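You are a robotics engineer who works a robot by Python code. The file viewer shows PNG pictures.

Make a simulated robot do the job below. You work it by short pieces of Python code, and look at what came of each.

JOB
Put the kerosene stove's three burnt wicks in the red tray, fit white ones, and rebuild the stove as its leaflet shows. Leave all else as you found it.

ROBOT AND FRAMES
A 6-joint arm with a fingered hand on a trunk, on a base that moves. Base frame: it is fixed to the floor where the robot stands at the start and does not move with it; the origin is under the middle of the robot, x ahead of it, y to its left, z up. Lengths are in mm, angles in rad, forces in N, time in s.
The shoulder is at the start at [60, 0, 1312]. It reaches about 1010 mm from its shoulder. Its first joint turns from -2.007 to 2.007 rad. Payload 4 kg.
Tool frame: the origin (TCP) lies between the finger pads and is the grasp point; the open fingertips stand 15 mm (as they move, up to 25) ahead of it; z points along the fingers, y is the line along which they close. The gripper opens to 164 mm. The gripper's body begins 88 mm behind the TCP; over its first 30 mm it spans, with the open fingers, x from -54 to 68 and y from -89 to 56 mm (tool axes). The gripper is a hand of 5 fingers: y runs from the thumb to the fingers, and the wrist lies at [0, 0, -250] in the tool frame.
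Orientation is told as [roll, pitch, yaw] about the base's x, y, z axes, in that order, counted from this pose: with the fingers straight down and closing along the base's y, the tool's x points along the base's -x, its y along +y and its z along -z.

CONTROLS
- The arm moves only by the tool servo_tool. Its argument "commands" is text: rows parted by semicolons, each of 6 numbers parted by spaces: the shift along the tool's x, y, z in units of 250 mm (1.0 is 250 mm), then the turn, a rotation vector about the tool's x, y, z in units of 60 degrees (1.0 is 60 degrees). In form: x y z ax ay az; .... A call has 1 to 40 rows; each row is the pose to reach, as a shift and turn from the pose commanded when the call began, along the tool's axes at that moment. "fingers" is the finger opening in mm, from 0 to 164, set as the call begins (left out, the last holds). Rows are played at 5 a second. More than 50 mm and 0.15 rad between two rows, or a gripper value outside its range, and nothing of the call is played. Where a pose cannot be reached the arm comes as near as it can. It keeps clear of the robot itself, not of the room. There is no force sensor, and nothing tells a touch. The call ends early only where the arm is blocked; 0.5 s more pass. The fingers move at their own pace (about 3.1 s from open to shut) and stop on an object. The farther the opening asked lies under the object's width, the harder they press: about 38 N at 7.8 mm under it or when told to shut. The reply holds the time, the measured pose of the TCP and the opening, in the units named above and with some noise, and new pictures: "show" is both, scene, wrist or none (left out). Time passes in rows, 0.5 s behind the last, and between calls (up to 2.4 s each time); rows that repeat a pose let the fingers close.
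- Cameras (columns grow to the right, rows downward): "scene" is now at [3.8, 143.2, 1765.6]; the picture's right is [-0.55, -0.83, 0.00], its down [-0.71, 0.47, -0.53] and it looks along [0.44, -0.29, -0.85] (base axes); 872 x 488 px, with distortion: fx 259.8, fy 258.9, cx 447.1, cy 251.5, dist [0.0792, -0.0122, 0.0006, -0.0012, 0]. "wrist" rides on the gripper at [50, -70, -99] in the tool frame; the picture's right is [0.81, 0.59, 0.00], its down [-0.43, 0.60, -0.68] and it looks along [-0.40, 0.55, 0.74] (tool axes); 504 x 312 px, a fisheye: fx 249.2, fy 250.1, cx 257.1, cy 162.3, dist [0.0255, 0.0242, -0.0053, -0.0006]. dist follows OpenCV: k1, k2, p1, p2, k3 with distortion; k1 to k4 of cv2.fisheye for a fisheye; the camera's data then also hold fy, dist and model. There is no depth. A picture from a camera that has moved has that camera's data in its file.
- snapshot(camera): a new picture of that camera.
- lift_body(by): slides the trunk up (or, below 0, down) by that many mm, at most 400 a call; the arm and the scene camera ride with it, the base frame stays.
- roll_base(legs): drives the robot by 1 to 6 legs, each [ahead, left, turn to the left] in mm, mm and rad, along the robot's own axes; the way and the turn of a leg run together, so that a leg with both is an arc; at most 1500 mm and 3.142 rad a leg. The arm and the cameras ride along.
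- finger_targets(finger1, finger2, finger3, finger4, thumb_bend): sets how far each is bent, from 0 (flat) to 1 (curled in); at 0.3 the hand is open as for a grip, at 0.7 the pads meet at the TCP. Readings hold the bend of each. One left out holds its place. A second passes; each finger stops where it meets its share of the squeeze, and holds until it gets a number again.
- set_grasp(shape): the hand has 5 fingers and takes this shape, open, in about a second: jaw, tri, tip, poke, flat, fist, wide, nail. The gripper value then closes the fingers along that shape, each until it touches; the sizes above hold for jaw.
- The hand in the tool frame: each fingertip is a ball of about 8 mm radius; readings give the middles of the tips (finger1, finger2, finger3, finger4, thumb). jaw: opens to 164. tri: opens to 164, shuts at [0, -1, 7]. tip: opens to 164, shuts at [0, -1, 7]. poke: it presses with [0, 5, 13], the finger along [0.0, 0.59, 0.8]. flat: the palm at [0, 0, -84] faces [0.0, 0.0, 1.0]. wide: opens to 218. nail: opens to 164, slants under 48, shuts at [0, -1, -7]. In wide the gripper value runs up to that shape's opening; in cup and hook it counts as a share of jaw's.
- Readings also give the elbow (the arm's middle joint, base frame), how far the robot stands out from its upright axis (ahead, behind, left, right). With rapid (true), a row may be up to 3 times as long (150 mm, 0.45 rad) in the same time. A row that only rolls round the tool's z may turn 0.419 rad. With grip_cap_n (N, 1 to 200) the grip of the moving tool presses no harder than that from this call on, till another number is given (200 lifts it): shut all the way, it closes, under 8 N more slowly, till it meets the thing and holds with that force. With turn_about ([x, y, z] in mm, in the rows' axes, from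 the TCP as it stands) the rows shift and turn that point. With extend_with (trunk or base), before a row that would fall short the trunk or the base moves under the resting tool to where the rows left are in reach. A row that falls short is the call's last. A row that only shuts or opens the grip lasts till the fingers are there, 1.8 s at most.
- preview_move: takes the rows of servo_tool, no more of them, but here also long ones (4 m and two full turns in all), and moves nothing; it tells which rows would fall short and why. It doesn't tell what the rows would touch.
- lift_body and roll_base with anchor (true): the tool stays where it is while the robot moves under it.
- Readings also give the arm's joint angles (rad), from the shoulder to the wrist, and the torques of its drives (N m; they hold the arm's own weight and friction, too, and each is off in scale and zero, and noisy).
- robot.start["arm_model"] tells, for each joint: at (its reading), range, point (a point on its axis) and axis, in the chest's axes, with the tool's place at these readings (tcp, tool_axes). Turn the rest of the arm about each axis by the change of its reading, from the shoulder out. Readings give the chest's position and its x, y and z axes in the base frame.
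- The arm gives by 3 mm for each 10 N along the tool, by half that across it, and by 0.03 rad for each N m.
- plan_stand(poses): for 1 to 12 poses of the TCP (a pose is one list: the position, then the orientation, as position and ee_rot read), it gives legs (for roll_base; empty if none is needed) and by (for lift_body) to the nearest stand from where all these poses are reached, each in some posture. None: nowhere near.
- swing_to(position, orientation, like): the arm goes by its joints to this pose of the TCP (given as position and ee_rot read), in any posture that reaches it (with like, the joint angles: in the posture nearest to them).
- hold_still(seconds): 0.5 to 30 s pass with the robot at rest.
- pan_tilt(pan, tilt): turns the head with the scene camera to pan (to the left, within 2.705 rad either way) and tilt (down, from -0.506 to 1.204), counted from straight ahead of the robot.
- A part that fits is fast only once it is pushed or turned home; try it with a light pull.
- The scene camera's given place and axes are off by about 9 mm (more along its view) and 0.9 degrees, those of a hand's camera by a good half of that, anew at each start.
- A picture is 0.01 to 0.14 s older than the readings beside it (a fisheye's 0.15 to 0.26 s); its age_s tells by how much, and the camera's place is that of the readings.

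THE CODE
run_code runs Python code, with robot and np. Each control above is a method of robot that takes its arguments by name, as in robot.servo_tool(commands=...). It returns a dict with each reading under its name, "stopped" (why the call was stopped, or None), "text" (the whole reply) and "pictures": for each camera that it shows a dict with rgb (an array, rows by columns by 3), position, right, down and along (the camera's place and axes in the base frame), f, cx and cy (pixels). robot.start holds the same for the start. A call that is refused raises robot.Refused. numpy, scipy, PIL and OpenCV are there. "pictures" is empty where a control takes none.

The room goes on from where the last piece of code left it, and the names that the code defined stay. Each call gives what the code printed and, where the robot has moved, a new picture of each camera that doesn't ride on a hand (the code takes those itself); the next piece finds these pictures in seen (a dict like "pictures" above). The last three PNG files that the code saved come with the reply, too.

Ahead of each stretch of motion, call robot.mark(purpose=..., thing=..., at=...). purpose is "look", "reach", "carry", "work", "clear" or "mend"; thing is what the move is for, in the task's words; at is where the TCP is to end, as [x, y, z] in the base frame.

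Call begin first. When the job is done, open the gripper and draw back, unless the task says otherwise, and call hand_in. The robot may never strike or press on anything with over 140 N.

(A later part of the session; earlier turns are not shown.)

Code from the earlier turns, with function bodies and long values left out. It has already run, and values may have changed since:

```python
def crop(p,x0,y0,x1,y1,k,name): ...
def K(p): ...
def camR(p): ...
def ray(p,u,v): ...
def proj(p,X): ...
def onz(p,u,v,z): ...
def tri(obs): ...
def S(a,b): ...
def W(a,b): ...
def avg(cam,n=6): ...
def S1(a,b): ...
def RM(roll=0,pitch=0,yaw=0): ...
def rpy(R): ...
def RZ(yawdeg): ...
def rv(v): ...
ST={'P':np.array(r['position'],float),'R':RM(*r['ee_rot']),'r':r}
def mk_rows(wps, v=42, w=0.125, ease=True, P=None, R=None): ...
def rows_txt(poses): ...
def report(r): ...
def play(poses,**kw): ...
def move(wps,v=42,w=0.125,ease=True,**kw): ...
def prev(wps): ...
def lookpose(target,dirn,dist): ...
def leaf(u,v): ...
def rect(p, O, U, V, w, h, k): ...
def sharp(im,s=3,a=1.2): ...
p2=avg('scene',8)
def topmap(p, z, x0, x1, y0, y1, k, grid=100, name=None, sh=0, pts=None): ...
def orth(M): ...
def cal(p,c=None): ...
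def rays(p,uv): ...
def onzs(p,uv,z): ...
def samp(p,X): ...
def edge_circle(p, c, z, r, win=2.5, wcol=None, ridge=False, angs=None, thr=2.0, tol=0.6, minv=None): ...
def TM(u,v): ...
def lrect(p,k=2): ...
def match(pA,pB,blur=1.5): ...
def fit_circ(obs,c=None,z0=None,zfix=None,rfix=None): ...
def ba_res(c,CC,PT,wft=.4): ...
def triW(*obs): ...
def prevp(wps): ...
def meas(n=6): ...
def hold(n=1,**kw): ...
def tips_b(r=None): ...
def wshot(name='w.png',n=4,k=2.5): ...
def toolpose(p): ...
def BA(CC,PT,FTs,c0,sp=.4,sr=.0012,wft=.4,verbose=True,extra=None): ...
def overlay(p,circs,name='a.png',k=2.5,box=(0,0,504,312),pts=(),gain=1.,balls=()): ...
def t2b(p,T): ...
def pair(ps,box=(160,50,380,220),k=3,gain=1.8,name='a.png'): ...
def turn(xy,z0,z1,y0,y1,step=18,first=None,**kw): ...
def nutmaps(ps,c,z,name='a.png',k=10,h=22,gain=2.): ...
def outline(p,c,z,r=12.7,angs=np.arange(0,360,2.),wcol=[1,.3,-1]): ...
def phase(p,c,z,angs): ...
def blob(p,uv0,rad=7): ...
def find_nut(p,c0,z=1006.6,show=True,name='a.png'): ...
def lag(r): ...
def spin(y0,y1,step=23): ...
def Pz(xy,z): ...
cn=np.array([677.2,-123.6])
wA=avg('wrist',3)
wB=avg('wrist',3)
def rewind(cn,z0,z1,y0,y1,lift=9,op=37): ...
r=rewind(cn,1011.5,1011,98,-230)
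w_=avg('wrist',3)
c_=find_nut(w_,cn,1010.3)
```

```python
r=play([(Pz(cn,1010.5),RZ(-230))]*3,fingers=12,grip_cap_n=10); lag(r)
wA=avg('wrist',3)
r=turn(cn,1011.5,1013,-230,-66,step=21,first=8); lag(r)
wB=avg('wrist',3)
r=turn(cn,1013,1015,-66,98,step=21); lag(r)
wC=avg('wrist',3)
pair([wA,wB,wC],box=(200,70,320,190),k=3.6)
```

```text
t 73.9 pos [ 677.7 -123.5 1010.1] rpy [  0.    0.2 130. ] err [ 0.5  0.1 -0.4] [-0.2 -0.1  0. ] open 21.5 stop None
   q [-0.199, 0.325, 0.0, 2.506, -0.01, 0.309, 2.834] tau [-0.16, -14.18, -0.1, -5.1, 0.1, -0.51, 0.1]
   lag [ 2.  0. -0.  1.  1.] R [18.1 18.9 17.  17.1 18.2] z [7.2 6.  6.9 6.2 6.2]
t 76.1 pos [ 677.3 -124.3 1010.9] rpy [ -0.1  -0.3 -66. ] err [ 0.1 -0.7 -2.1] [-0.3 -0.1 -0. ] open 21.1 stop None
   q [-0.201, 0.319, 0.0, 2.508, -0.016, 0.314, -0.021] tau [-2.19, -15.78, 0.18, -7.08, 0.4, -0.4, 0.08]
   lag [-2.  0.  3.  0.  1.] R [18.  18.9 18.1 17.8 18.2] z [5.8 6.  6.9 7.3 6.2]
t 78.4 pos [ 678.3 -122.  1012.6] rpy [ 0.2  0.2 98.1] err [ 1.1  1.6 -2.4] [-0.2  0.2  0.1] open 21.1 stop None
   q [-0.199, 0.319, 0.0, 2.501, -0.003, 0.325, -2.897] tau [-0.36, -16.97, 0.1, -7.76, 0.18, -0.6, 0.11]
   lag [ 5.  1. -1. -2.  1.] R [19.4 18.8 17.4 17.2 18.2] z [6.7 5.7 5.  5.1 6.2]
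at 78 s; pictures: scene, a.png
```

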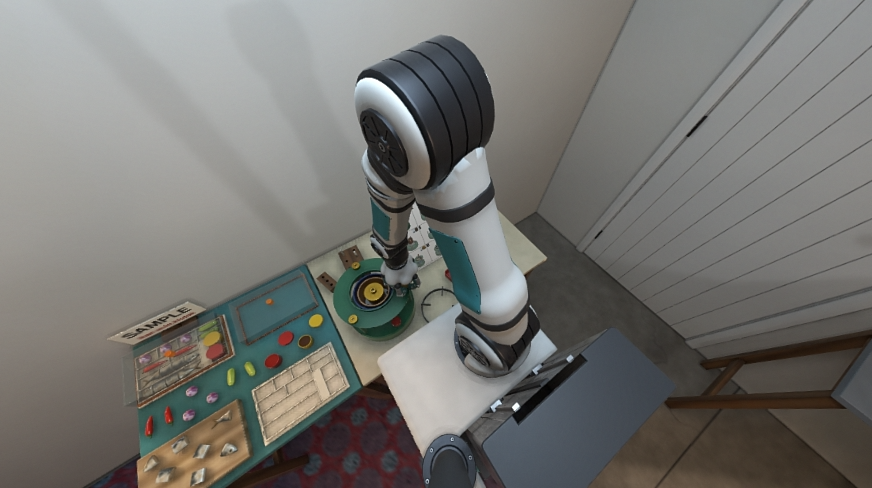

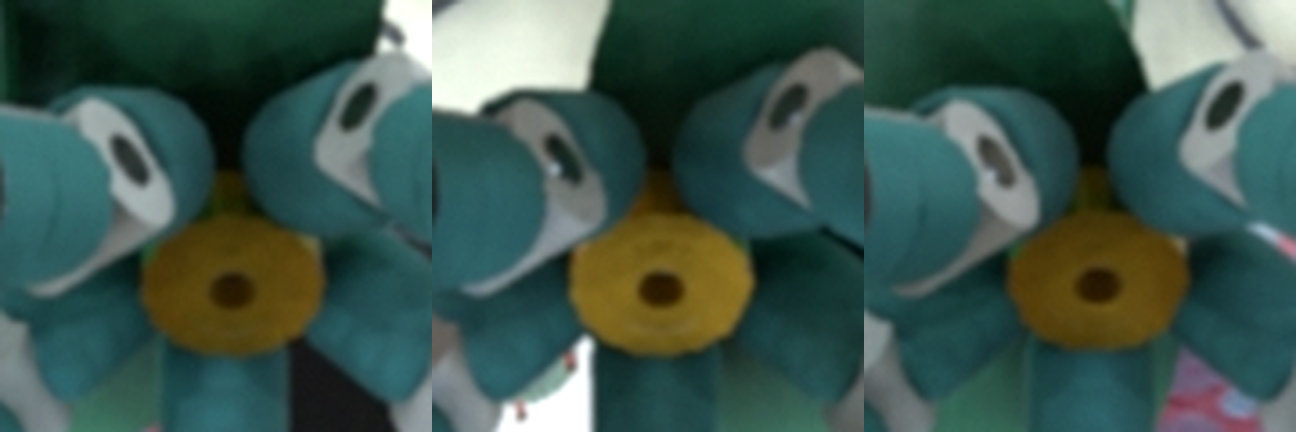

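```python
cn=np.array([677.6,-123.3])
r=rewind(cn,1012.5,1012,98,-230,lift=8)
w_=avg('wrist',3)
for z in [1008,1010,1012]: c_=find_nut(w_,cn,z)
print(toolpose(w_)[0])
r=play([(Pz(cn,1012),RZ(-230))]*3,fingers=12,grip_cap_n=10); lag(r)
wA=avg('wrist',3)
r=turn(cn,1013.5,1014.8,-230,-66,step=21,first=8); lag(r)
wB=avg('wrist',3)
r=turn(cn,1014.8,1016.5,-66,98,step=21); lag(r)
wC=avg('wrist',3)
pair([wA,wB,wC],box=(200,70,320,190),k=3.6)
```

```text
t 82.8 pos [ 678.  -122.4 1013. ] rpy [  0.1  -0.3 130. ] err [0.4 0.9 1. ] [0.2 0.2 0. ] open 37.6 stop None
   q [-0.194, 0.318, 0.0, 2.505, 0.012, 0.323, 2.808] tau [-0.42, -13.4, 0.01, -4.58, 0.02, -0.25, 0.11]
   lag [ 1. -0.  1.  1. -1.] R [26.5 27.  27.4 26.2 26. ] z [6.7 6.4 7.3 7.  6.4]
nut [ 676.52 -123.76   12.63] (74, 0.14) phase (np.float64(0.16), np.float64(0.1))
nut [ 678.13 -123.58   12.36] (74, 0.14) phase (np.float64(0.16), np.float64(0.1))
nut [ 679.75 -123.42   12.1 ] (74, 0.14) phase (np.float64(0.16), np.float64(0.0))
[ 677.75 -124.09 1012.92]
t 84.2 pos [ 678.1 -122.4 1013.1] rpy [ -0.1  -0.3 130.1] err [0.5 0.9 1.1] [0.3 0.1 0.1] open 21.1 stop None
   q [-0.194, 0.316, 0.0, 2.505, 0.01, 0.321, 2.808] tau [-0.4, -13.34, 0.18, -4.88, 0.05, -0.15, 0.12]
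   lag [ 2.  0.  4. -0.  0.] R [18.2 18.6 17.9 17.5 18.1] z [7.3 6.3 7.2 5.4 5.8]
t 86.6 pos [ 677.6 -124.5 1014.4] rpy [ -0.2  -0.2 -66. ] err [ 0.  -1.2 -0.4] [-0.3  0.1 -0. ] open 20.4 stop None
   q [-0.197, 0.314, 0.0, 2.505, -0.009, 0.325, -0.031] tau [0.05, -14.44, 0.01, -6.08, 0.29, -0.35, 0.13]
   lag [-1.  0.  4.  4.  0.] R [18.3 18.6 17.8 17.1 18.1] z [7.3 6.3 5.4 5.2 5.8]
t 88.5 pos [ 677.8 -122.3 1014. ] rpy [ 0.1  0.  98.1] err [ 0.2  1.  -2.5] [-0.   0.1  0.1] open 20.4 stop None
   q [-0.195, 0.311, 0.0, 2.505, 0.005, 0.328, -2.909] tau [-0.03, -16.29, -0.15, -7.1, 0.18, -0.78, 0.09]
   lag [ 2.  0.  2. -1. -1.] R [17.8 18.6 18.4 16.9 17. ] z [7.1 6.3 5.  5.7 6.2]
at 89 s; pictures: scene, a.png
```

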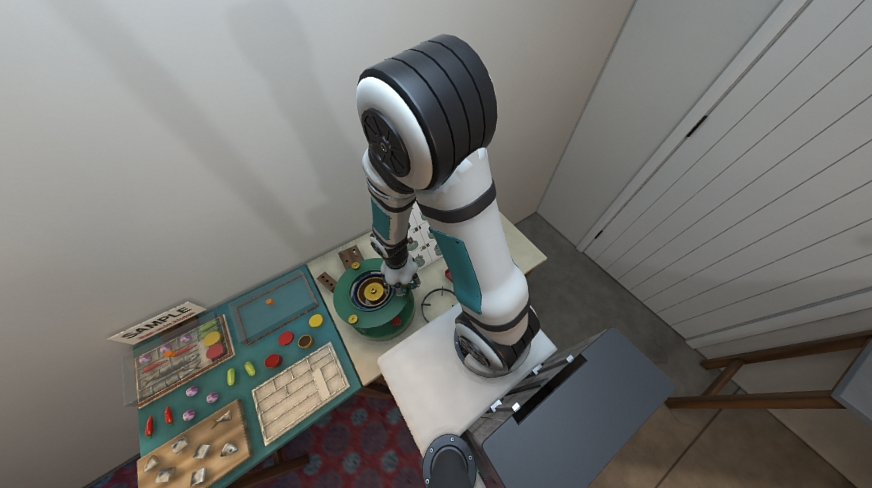

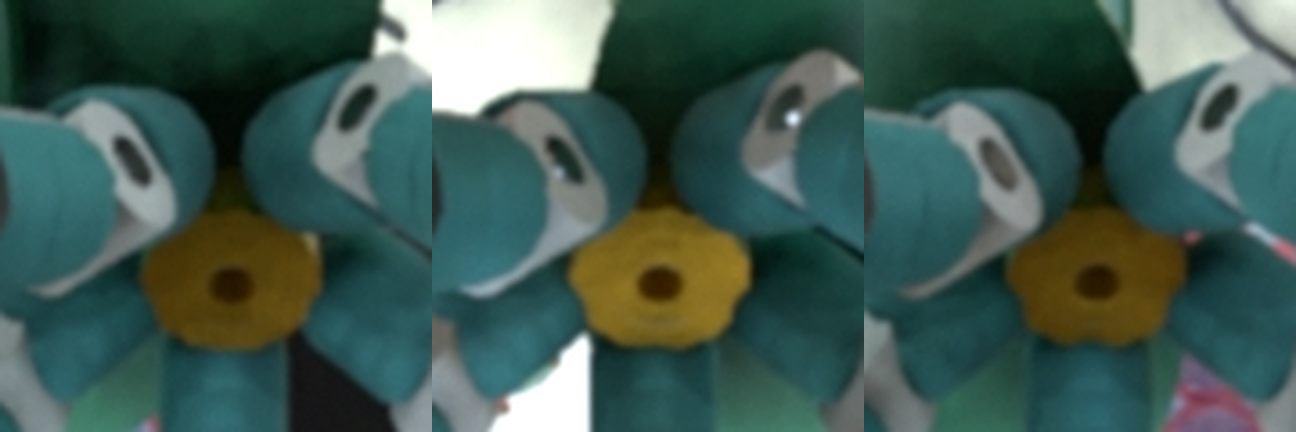

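```python
def stroke_off(cn,zg,y0,y1,cap=10):
    r=play([(Pz(cn,zg),RZ(y0))]*2,fingers=12,grip_cap_n=cap)
    z0=r['position'][2]
    r=turn(cn,zg+1,zg+4.5,y0,y1,step=22,first=8); lag(r)
    return r
r=rewind(cn,1014,1012,98,-230,lift=7)
w_=avg('wrist',3); c_=find_nut(w_,cn,1008); print(toolpose(w_)[0])
r=stroke_off(cn,1012,-230,98)
wA=avg('wrist',3)
pair([w_,wA])
```

```text
t 93.2 pos [ 678.5 -122.2 1011.6] rpy [  0.    0.1 129.9] err [ 0.9  1.1 -0.4] [-0.1 -0.1 -0.1] open 37.7 stop None
   q [-0.197, 0.319, 0.0, 2.501, -0.002, 0.319, 2.829] tau [-0.08, -13.12, -0.44, -4.7, 0.04, -0.24, 0.14]
   lag [-1. -2.  2.  1. -1.] R [26.1 27.2 26.9 26.5 25.7] z [6.3 6.2 6.  5.4 6.9]
nut [ 675.11 -123.9    12.87] (74, 0.15) phase (np.float64(0.12), np.float64(-10.6))
[ 678.5  -123.89 1011.56]
t 94.6 pos [ 678.7 -122.2 1011.4] rpy [  0.    0.1 129.9] err [ 1.1  1.1 -0.6] [-0.1 -0.1 -0.1] open 17.9 stop None
   q [-0.197, 0.319, 0.0, 2.503, -0.005, 0.319, 2.829] tau [-0.71, -13.45, -0.08, -4.88, 0.14, -0.16, 0.17]
t 98.3 pos [ 678.4 -123.2 1013.5] rpy [ 0.2  0.3 98.2] err [ 0.8  0.1 -3. ] [-0.3  0.1  0.2] open 18.4 stop None
   q [-0.199, 0.312, 0.0, 2.503, -0.014, 0.33, -2.889] tau [0.63, -15.29, 0.22, -6.03, 0.03, 0.13, 0.12]
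   lag [-4.  2. -1. -0.  1.] R [18.5 18.8 19.2 16.8 16.7] z [7.6 6.5 7.2 6.4 7.7]
at 98 s; pictures: scene, a.png
```

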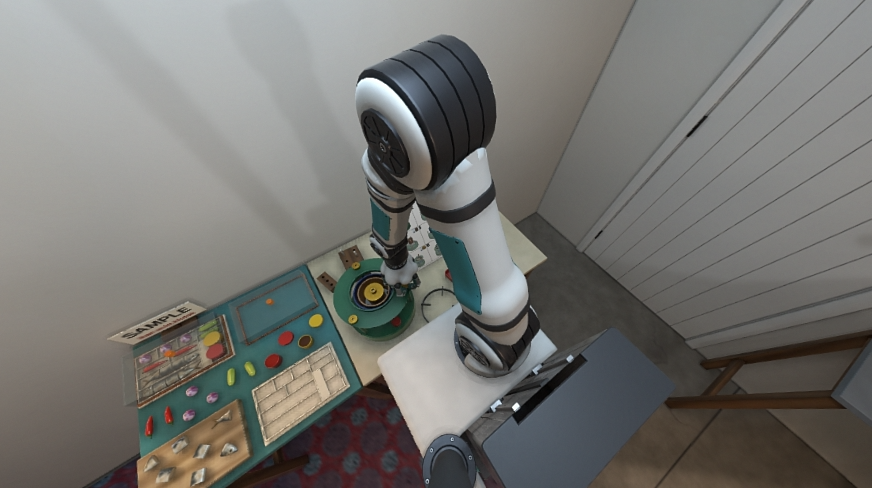

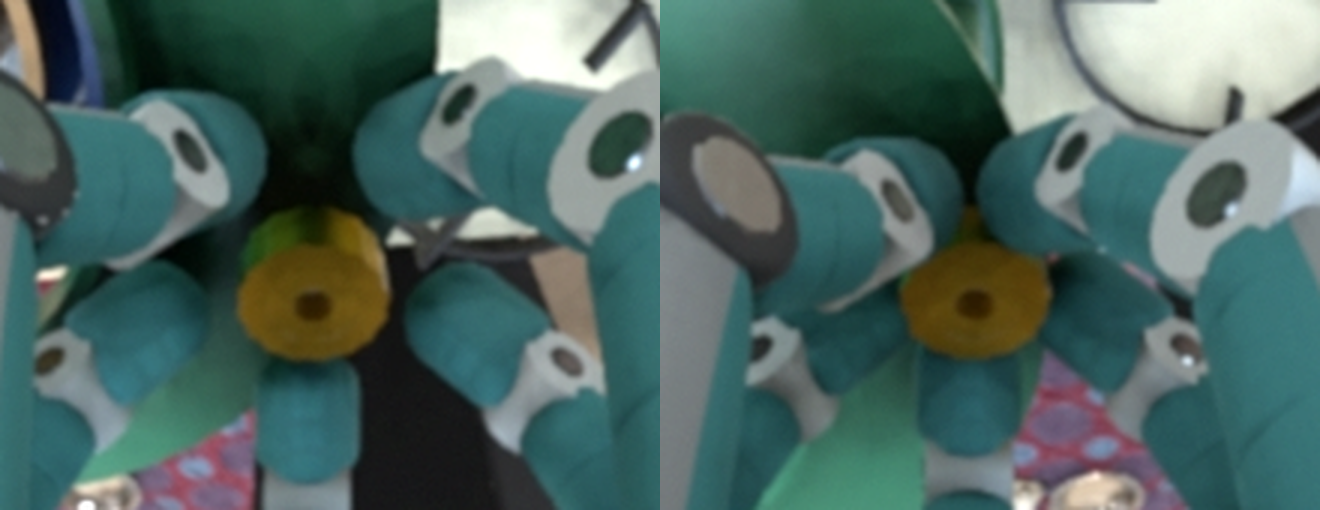

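```python
cn=np.array([677.8,-123.3]); zg=1013.3; NS=4
for i in range(3):
    r=rewind(cn,zg,zg,98,-230,lift=5)
    w_=avg('wrist',3); c_=find_nut(w_,cn,1012); print(toolpose(w_)[0])
    r=stroke_off(cn,zg,-230,98); NS+=1
    wA=avg('wrist',3)
    e=(r['position'][2]+toolpose(wA)[0][2])/2-ST['P'][2]; print('stroke',NS,'z err',e)
    zg+=1.4
    if e>-1.6: break
pair([w_,wA])
```

```text
t 102.7 pos [ 678.  -123.3 1013.1] rpy [  0.2   0.2 129.7] err [ 0.2  0.  -0.2] [-0.3  0.1 -0.3] open 36.4 stop None
   q [-0.199, 0.312, 0.0, 2.505, -0.01, 0.325, 2.838] tau [-0.02, -13.41, 0.07, -4.55, -0.03, -0.22, 0.06]
   lag [ 1.  1.  2. -1.  1.] R [26.4 27.6 25.8 25.9 26.5] z [6.7 6.3 5.8 7.  6.7]
nut [ 677.26 -123.21   12.14] (74, 0.13) phase (np.float64(0.12), np.float64(3.1))
[ 677.04 -124.02 1012.92]
t 104.1 pos [ 678.  -123.5 1013.1] rpy [  0.1   0.2 129.8] err [ 0.2 -0.2 -0.2] [-0.2 -0.1 -0.2] open 19.1 stop None
   q [-0.199, 0.314, 0.0, 2.505, -0.01, 0.325, 2.836] tau [0.08, -13.63, 0.49, -5.3, 0.17, -0.28, 0.05]
t 107.8 pos [ 678.3 -121.7 1019.5] rpy [ 0.2  0.3 97.8] err [0.5 1.6 1.7] [-0.3  0.1 -0.2] open 19.1 stop None
   q [-0.199, 0.3, 0.0, 2.503, -0.009, 0.342, -2.887] tau [-0.54, -12.98, 0.09, -5.87, 0.05, -0.31, 0.13]
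   lag [-3. -1.  2. -0.  2.] R [17.8 18.3 19.  17.6 16.3] z [5.5 6.8 7.3 6.3 6.4]
stroke 5 z err 0.9321146501106341
at 108 s; pictures: scene, a.png
```

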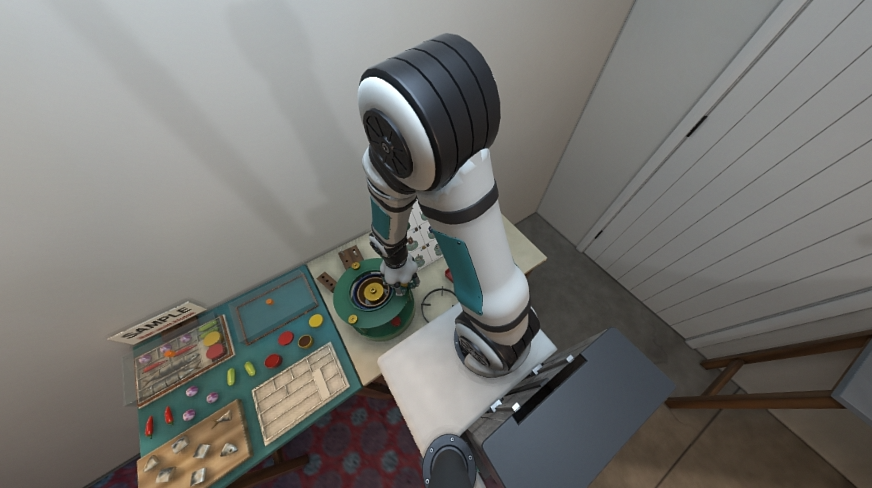

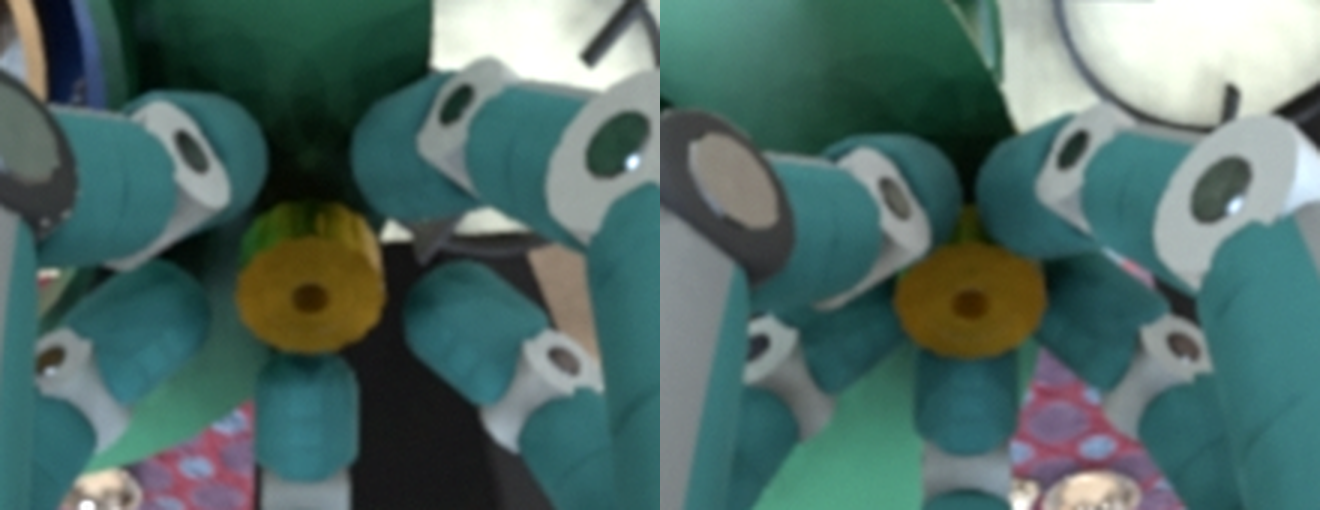

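```python
def nut_in_hand(p):
    P,R=toolpose(p); q=cal(p); d=P[:2]-q['position'][:2]; a0=np.degrees(np.arctan2(d[1],d[0]))
    c=P[:2].copy(); z=P[2]-2.5
    for win in [4,2]:
        x,uv,st=edge_circle(q,c,z,12.6,win=win,wcol=[1,.3,-1],angs=a0+np.arange(-110,111,3),tol=.5); c=x[:2]
    g,e=fit_circ([(p,uv)],z0=z,rfix=12.6)
    print('nut in hand: top',g[:3]-P,'at -2.5:',x[:2]-P[:2],x[2].round(2),st); return g[:3]-P
robot.mark(purpose="carry",thing="right-hand brass nut",at=[615,-365,815])
NP=[np.array([615.,-362]),np.array([625.,-415]),np.array([636.,-470])]
r=move([(Pz(cn,1026),None,4),(Pz(cn,1040),RZ(90),10)],ease=False)
w_=avg('wrist',3); d=nut_in_hand(w_)
pair([w_],box=(0,0,504,312),k=2.5,name='w.png')
wps=[([700,-255,1035],RZ(55)),([675,-340,930],RZ(25)),(Pz(NP[0],850),RZ(0)),(Pz(NP[0],825),RZ(0),12)]
prev(wps)
```

```text
t 109.0 pos [ 678.5 -122.5 1040.6] rpy [-0.1  0.2 89.8] err [0.7 0.8 0.6] [-0.2 -0.1 -0.2] open 19.1 stop None
   q [-0.197, 0.223, 0.0, 2.512, -0.003, 0.405, -2.756] tau [-0.15, -11.94, 0.22, -5.58, 0.02, -0.05, 0.09]
nut in hand: top [-0.92  1.94 -2.39] at -2.5: [-1.  2.] 12.61 (74, 0.14)
every row is in reach
fingertips at the last pose, as now bent (base frame): [[598.0, -368.0, 820.0], [604.0, -347.0, 819.0], [627.0, -347.0, 819.0], [632.0, -368.0, 820.0], [615.0, -379.0, 819.0]]
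at 109 s; pictures: scene, w.png
```

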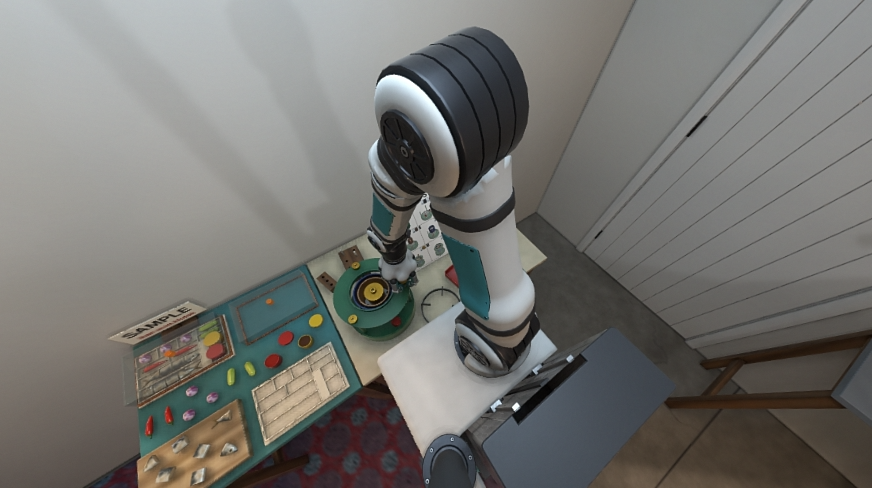

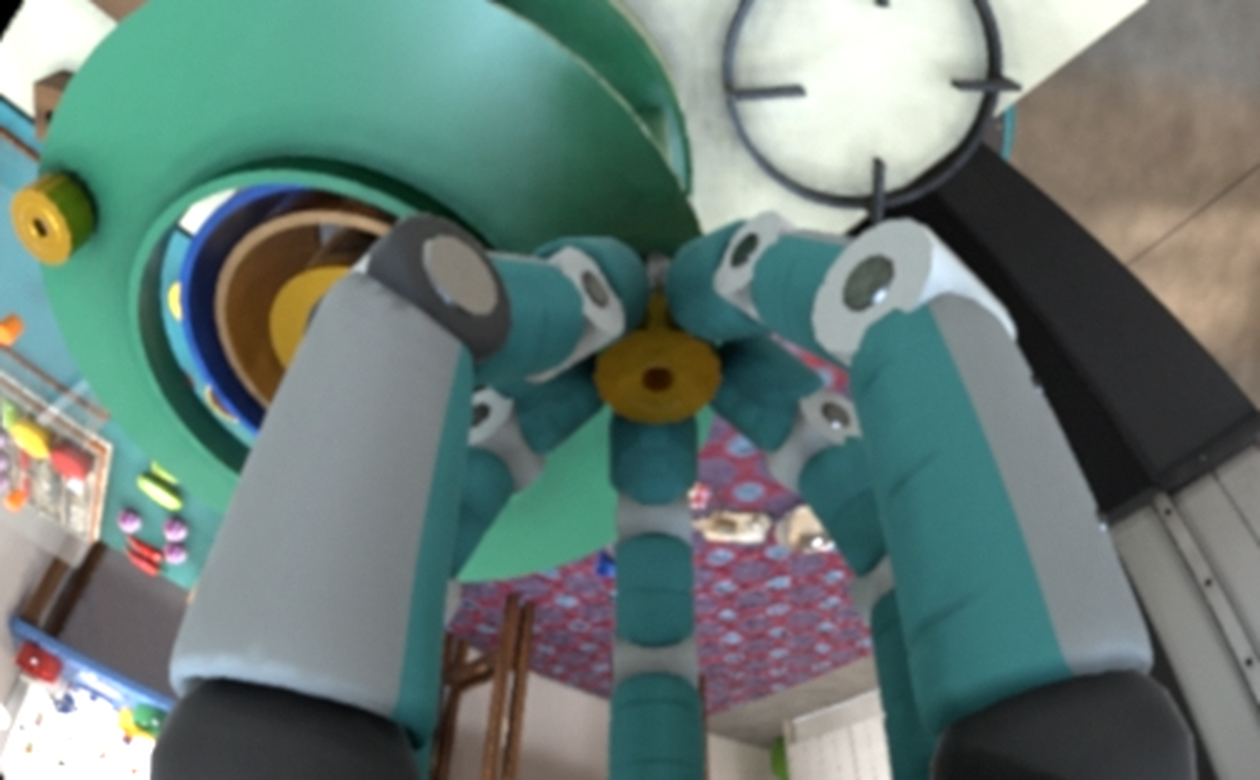

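```python
w_F=w_
r=move(wps+[(Pz(NP[0],814.5),RZ(0),5)],w=.14)
wA=avg('wrist',3); print(toolpose(wA)[0])
robot.mark(purpose="clear",thing="right-hand brass nut",at=[*NP[0],850])
r=play([(Pz(NP[0],z),RZ(0)) for z in [814.5,814.5,818,828,842]],fingers=38); lag(r)
wB=avg('wrist',3); NP0=find_nut(wB,NP[0],812.5)
pair([wA,wB])
overlay(cal(wB),[(NP0,812.5,12.6)],gain=1.3,name='w.png')
```

```text
t 113.2 pos [ 613.6 -362.1  816.1] rpy [-0.1  0.4 -0.2] err [-1.4 -0.1  1.6] [-0.1  0.4 -0.2] open 19.5 stop None
   q [0.675, 1.005, 0.0, 2.382, 0.017, -0.243, -2.079] tau [-0.39, -16.77, -0.05, 1.31, 0.08, -0.14, 0.11]
[ 614.66 -362.93  815.07]
t 115.6 pos [ 614.9 -361.6  843.7] rpy [-0.2  0.3 -0.1] err [-0.1  0.4  1.7] [-0.2  0.3 -0.1] open 38.4 stop None
   q [0.675, 0.908, 0.0, 2.44, 0.023, -0.202, -2.082] tau [-0.07, -16.62, -0.43, 0.5, 0.18, 0.0, 0.07]
   lag [-0. -1. -1. -0. -1.] R [26.  27.6 27.4 26.4 26.1] z [6.6 7.5 6.  7.1 5.7]
nut [ 616.52 -359.     12.76] (73, 0.18) phase (np.float64(0.16), np.float64(6.2))
at 116 s; pictures: scene, a.png, w.png
```

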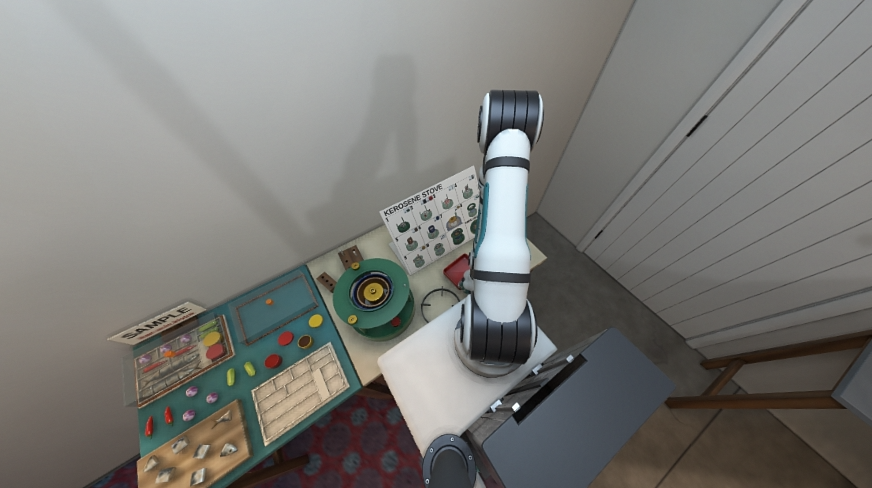

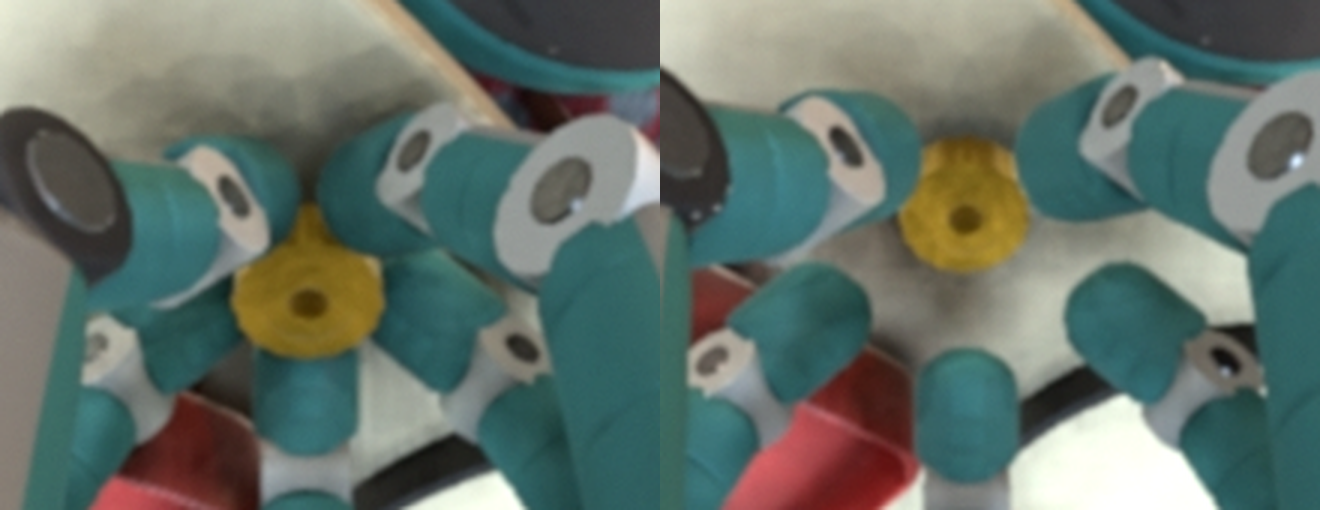

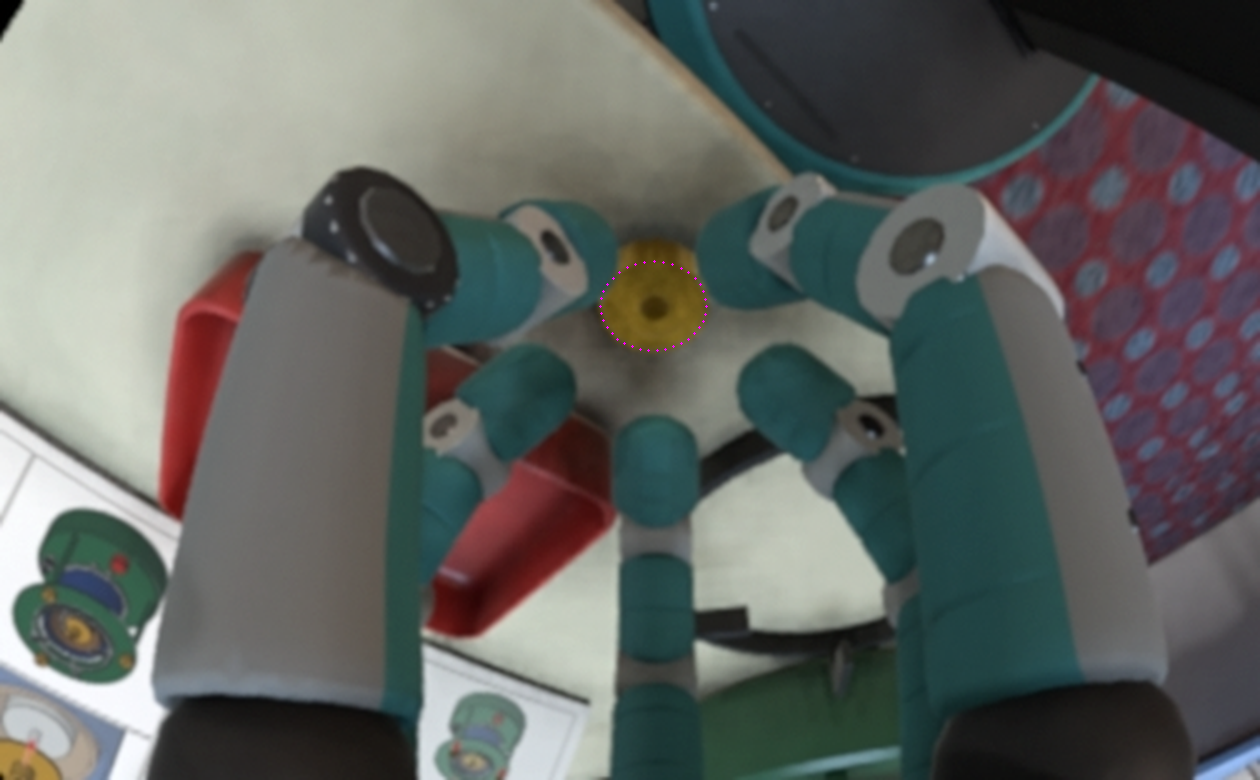

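```python
NPos=[NP0]
p5=avg('scene',6)
old={'F':np.array([807.5,-1.1]),'N':np.array([636.1,55.75]),'cap':np.array([705.6,-22.1])}
new={}
for n,uv,z,rad in [('F',(356.5,265),1004,6.5),('N',(351.5,319),1004,6.5),('cap',(373,292),981,11)]:
    a=onz(p2,*blob(p2,uv,rad),z); b=onz(p5,*blob(p5,uv,rad),z); new[n]=old[n]+(b-a)[:2]; print(n,new[n])
cF=find_nut(w_F,new['F'],1006.3)
cn=(cF+new['F'])/2
robot.mark(purpose="reach",thing="far brass nut",at=[*cn,1008])
def ymove(wps,v=42,dy=16,**kw):
    # wps: (pos,yaw_deg[,v]); hand straight down, yaw may be any size
    P=ST['P'].copy(); y=ST['yaw']; segs=[]
    for q in wps:
        P2=np.array(q[0],float); y2=y if q[1] is None else q[1]; vv=q[2] if len(q)>2 else v
        segs.append((P,y,P2,y2,max(np.linalg.norm(P2-P)/vv,abs(y2-y)/dy,1e-6))); P,y=P2,y2
    Tt=sum(s[4] for s in segs)
    if Tt>3 and kw.pop('ease',True): n=int(np.ceil(Tt+1)); wt=np.ones(n); wt[0]=.5; wt[-1]=.5
    else: kw.pop('ease',None); n=max(1,int(np.ceil(Tt-1e-6))); wt=np.ones(n)
    out=[]; ys=[ST['yaw']]
    for t in np.cumsum(wt)/wt.sum()*Tt:
        for i,s in enumerate(segs):
            if t<=s[4]+1e-9 or i==len(segs)-1:
                a=min(1,t/s[4]); ys.append(s[1]+a*(s[3]-s[1])); out.append((s[0]+a*(s[2]-s[0]),RZ(ys[-1]))); break
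            t-=s[4]
    if np.abs(np.diff(ys)).max()>8.4: kw['rapid']=True
    if kw.pop('dry',False):
        print(robot.preview_move(commands=rows_txt(out[:40]))['text']); return
    r=play(out,**kw); ST['yaw']=y; return r
ST['yaw']=0
r=ymove([([675,-340,930],-45),([708,-255,1035],-100),([785,-35,1048],-200),(Pz(cn,1026),-222,12)])
lag(r)
w_=avg('wrist',3); c_=find_nut(w_,cn,1006.3); print(toolpose(w_)[0])
overlay(cal(w_),[(c_,1006.3,12.6)],gain=1.6,name='w.png')
```

```text
F [808.09   3.39]
N [634.92  53.58]
cap [706.97 -22.42]
nut [810.51   2.54  12.59] (74, 0.15) phase (np.float64(0.07), np.float64(-7.6))
t 120.4 pos [ 810.3    4.3 1026.3] rpy [ -0.1  -0.1 137.9] err [1.  1.3 0.3] [ 0.1 -0.  -0.1] open 38.5 stop None
   q [-0.337, 0.569, 0.0, 1.967, 0.002, 0.604, 2.824] tau [0.81, -20.18, -0.06, -6.21, 0.11, -0.04, 0.04]
   lag [-0. -1. -1. -0. -1.] R [26.  27.6 27.4 26.4 26.1] z [6.6 7.5 6.  7.1 5.7]
nut [805.76   3.07  12.83] (74, 0.15) phase (np.float64(0.14), np.float64(-8.6))
[ 810.84    4.73 1026.91]
at 120 s; pictures: scene, w.png
```

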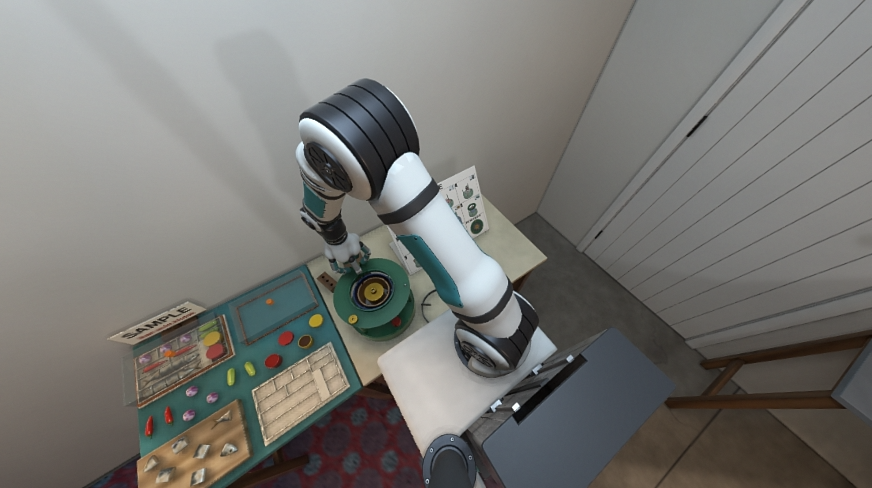

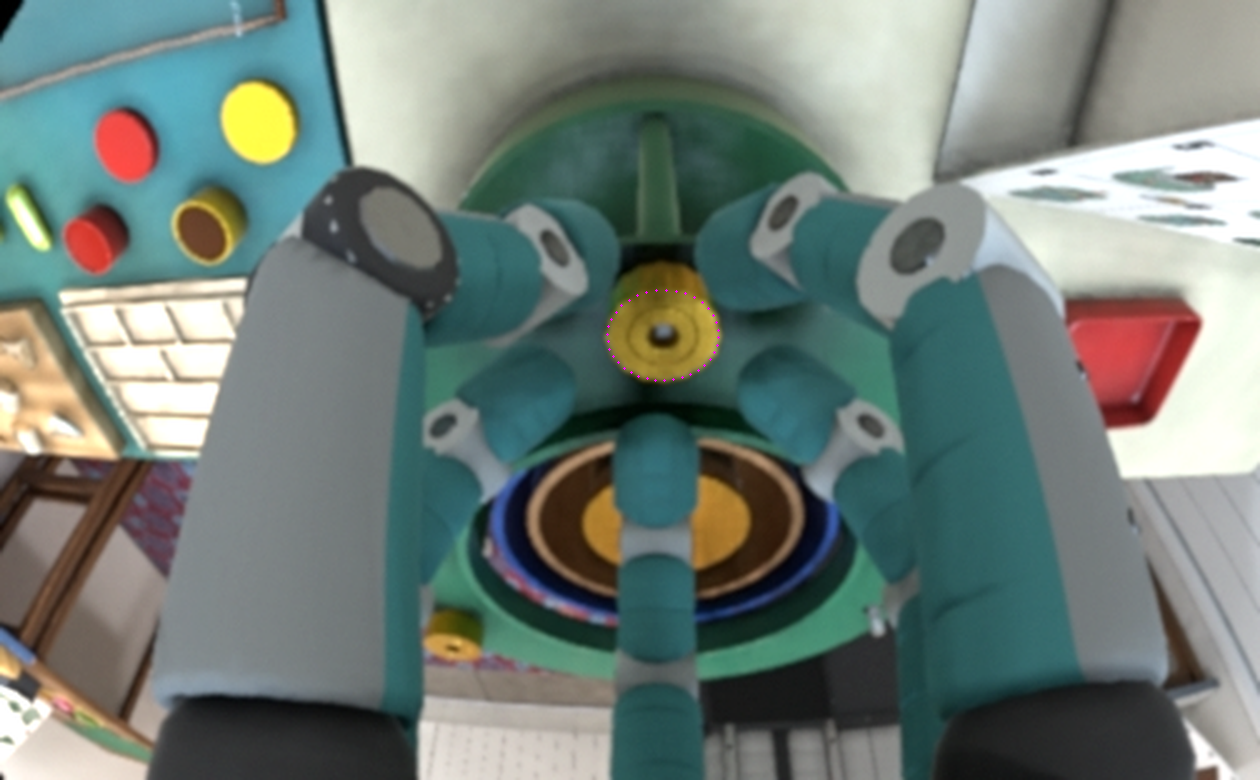

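```python
cn=np.array([806.8,3.0])
r=ymove([(Pz(cn,1018),-186),(Pz(cn,1007.5),-186,5)],fingers=35,ease=False); lag(r)
w_=avg('wrist',3); d=nut_in_hand(w_); print(toolpose(w_)[0])
c_=find_nut(w_,cn,1006.5)
if np.linalg.norm(d[:2])<3: cn=cn+.7*(d[:2]+c_-toolpose(w_)[0][:2])/2
print(cn)
robot.mark(purpose="work",thing="far brass nut",at=[*cn,1012])
r=play([(Pz(cn,z),RZ(-186)) for z in [1007,1007,1007,1005,1004]],fingers=12,grip_cap_n=14); lag(r)
ws=[avg('wrist',3)]
for y0,y1 in [(-186,-174),(-174,-162)]:
    r=turn(cn,1004,1004,y0,y1,step=4); lag(r); ws.append(avg('wrist',3))
ST['yaw']=-162
pair(ws,box=(200,70,320,190),k=3.6)
```

```text
t 121.6 pos [ 807.1    3.8 1009.3] rpy [  0.3   0.  174.1] err [0.3 0.8 1.8] [-0.3  0.   0.1] open 35.1 stop None
   q [-0.342, 0.604, 0.0, 1.967, -0.005, 0.571, 2.203] tau [1.09, -17.68, -0.07, -5.67, 0.09, -0.4, 0.04]
   lag [-1.  2. -0.  1.  0.] R [24.6 25.1 24.8 25.5 25.6] z [6.5 6.7 5.9 5.7 5.7]
nut in hand: top [ 0.01 -0.71 -3.1 ] at -2.5: [ 0.32 -0.33] 12.52 (74, 0.15)
[ 807.78    2.38 1009.18]
nut [808.03   1.94  12.55] (74, 0.15) phase (np.float64(0.16), np.float64(-8.8))
[806.89   2.6 ]
t 123.0 pos [ 809.2    3.6 1009.4] rpy [  0.1   0.  174.1] err [2.3 1.  5.4] [-0.1  0.   0.1] open 21.4 stop None
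   q [-0.34, 0.607, 0.0, 1.965, -0.003, 0.567, 2.201] tau [0.27, -15.83, -0.21, -4.23, 0.12, -0.28, 0.05]
   lag [-2.  1.  0.  0. -0.] R [18.  18.3 18.5 16.3 16.4] z [6.4 5.6 6.5 4.7 5.5]
t 124.1 pos [ 809.2    3.6 1009.3] rpy [   0.1    0.2 -174.1] err [2.3 1.  5.3] [-0.  -0.2 -0.1] open 21.4 stop None
   q [-0.34, 0.606, 0.0, 1.967, 0.002, 0.565, 1.99] tau [-0.76, -15.72, 0.17, -3.2, 0.3, -0.12, -0.01]
   lag [ 1.  3.  0.  0. -0.] R [17.8 18.9 18.5 16.3 16.4] z [6.  6.7 6.5 4.7 5.5]
t 125.2 pos [ 809.3    3.5 1009.4] rpy [  -0.1    0.2 -162.3] err [2.4 0.9 5.4] [ 0.1 -0.2 -0.3] open 21.5 stop None
   q [-0.339, 0.606, 0.0, 1.967, 0.003, 0.564, 1.78] tau [-1.24, -15.17, 0.02, -4.54, 0.16, -0.31, -0.03]
   lag [ 8.  3.  0. -1. -0.] R [18.2 18.9 18.5 17.  16.4] z [6.3 6.7 6.5 5.5 5.5]
at 125 s; pictures: scene, a.png
```

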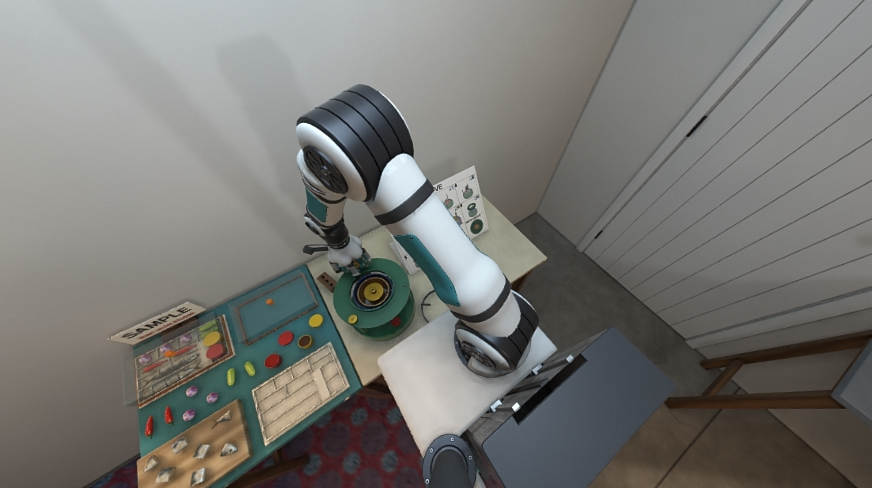

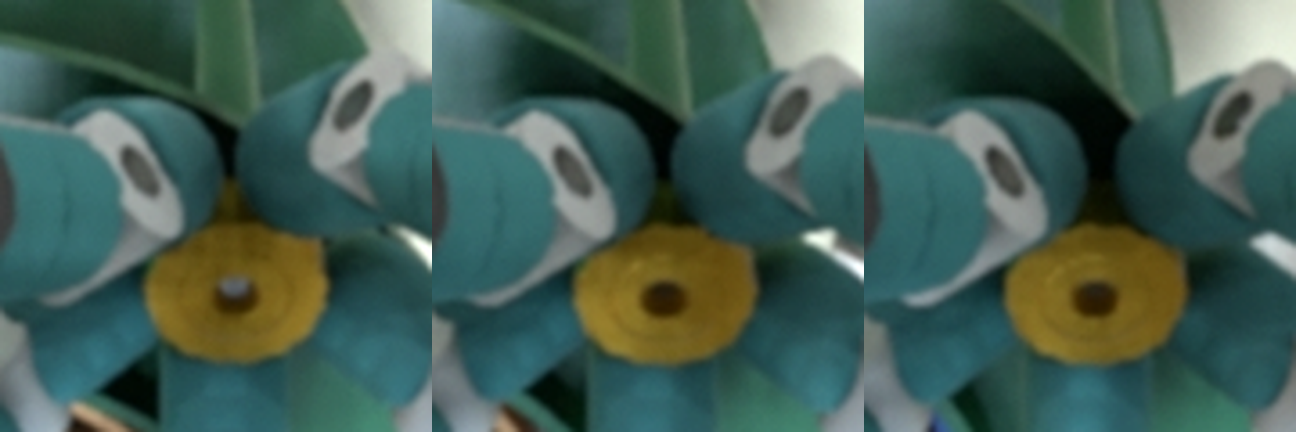

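```python
cn=np.array([807.3,2.6])
r=play([(Pz(cn,1007.5),RZ(-158))]+[(Pz(cn,1008+1.3*(i+1)/12),RZ(y)) for i,y in enumerate(spin(-158,106,22))],grip_cap_n=10); lag(r)
def unscrew_rest(cn,zg,ya,yb,nmax=5,op=33):
    for i in range(nmax):
        r=rewind(cn,zg,zg,yb,ya,lift=6,op=op)
        w_=avg('wrist',3); d=nut_in_hand(w_)
        r=play([(Pz(cn,zg),RZ(ya))]*2,fingers=12,grip_cap_n=10)
        r=turn(cn,zg+.5,zg+(2 if i<3 else 4.5),ya,yb,step=22,first=8); lag(r)
        wA=avg('wrist',3)
        e=(r['position'][2]+toolpose(wA)[0][2])/2-ST['P'][2]; print('== stroke',i+2,'z err',round(e,1))
        ST['yaw']=yb; pair([w_,wA])
        if i>=3 and e>-1.4: break
        zg+=1.1
    return zg
zg=unscrew_rest(cn,1009,-212,106,nmax=1)
```

```text
t 128.3 pos [ 808.9    2.3 1010.3] rpy [  0.2   0.1 106.5] err [ 1.6 -0.3  1. ] [-0.2  0.1  0.5] open 21.5 stop None
   q [-0.339, 0.602, 0.0, 1.969, 0.0, 0.572, -2.908] tau [-0.27, -19.29, 0.44, -5.04, 0.24, 0.68, 0.21]
   lag [ 1. -3. -0.  1.  0.] R [19.8 17.6 17.4 16.1 18.6] z [7.3 5.7 5.5 6.4 6. ]
t 133.4 pos [ 807.3    3.6 1010.4] rpy [  0.2  -0.2 147.9] err [0.  1.  1.4] [-0.1  0.2 -0.1] open 33.0 stop None
   q [-0.339, 0.599, 0.0, 1.97, 0.005, 0.574, 2.649] tau [-0.41, -18.65, 0.15, -6.03, 0.16, 0.09, 0.1]
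   lag [-3. -1. -0. -3.  0.] R [24.5 24.  22.1 23.8 24. ] z [6.8 6.4 5.  5.9 6.3]
nut in hand: top [ 0.01  0.24 -3.25] at -2.5: [0.58 0.5 ] 12.51 (74, 0.15)
t 134.8 pos [ 807.8    3.6 1008.9] rpy [  0.1  -0.1 148.1] err [ 0.5  1.  -0.1] [-0.   0.1  0.1] open 22.0 stop None
   q [-0.339, 0.602, 0.0, 1.97, 0.003, 0.571, 2.649] tau [-0.37, -20.74, 0.46, -6.01, 0.24, 0.09, 0.02]
t 138.4 pos [ 808.1    2.7 1010.7] rpy [ -0.1   0.3 106. ] err [ 0.8  0.1 -0.3] [-0.3 -0.2 -0. ] open 21.4 stop None
   q [-0.34, 0.6, 0.0, 1.972, -0.009, 0.569, -2.89] tau [0.88, -20.83, 0.61, -7.31, -0.2, 0.11, 0.05]
   lag [-3. -0.  1. -1.  2.] R [19.1 18.2 17.9 17.6 18.6] z [6.5 6.6 5.7 5.8 6.8]
== stroke 2 z err -0.6
at 138 s; pictures: scene, a.png
```

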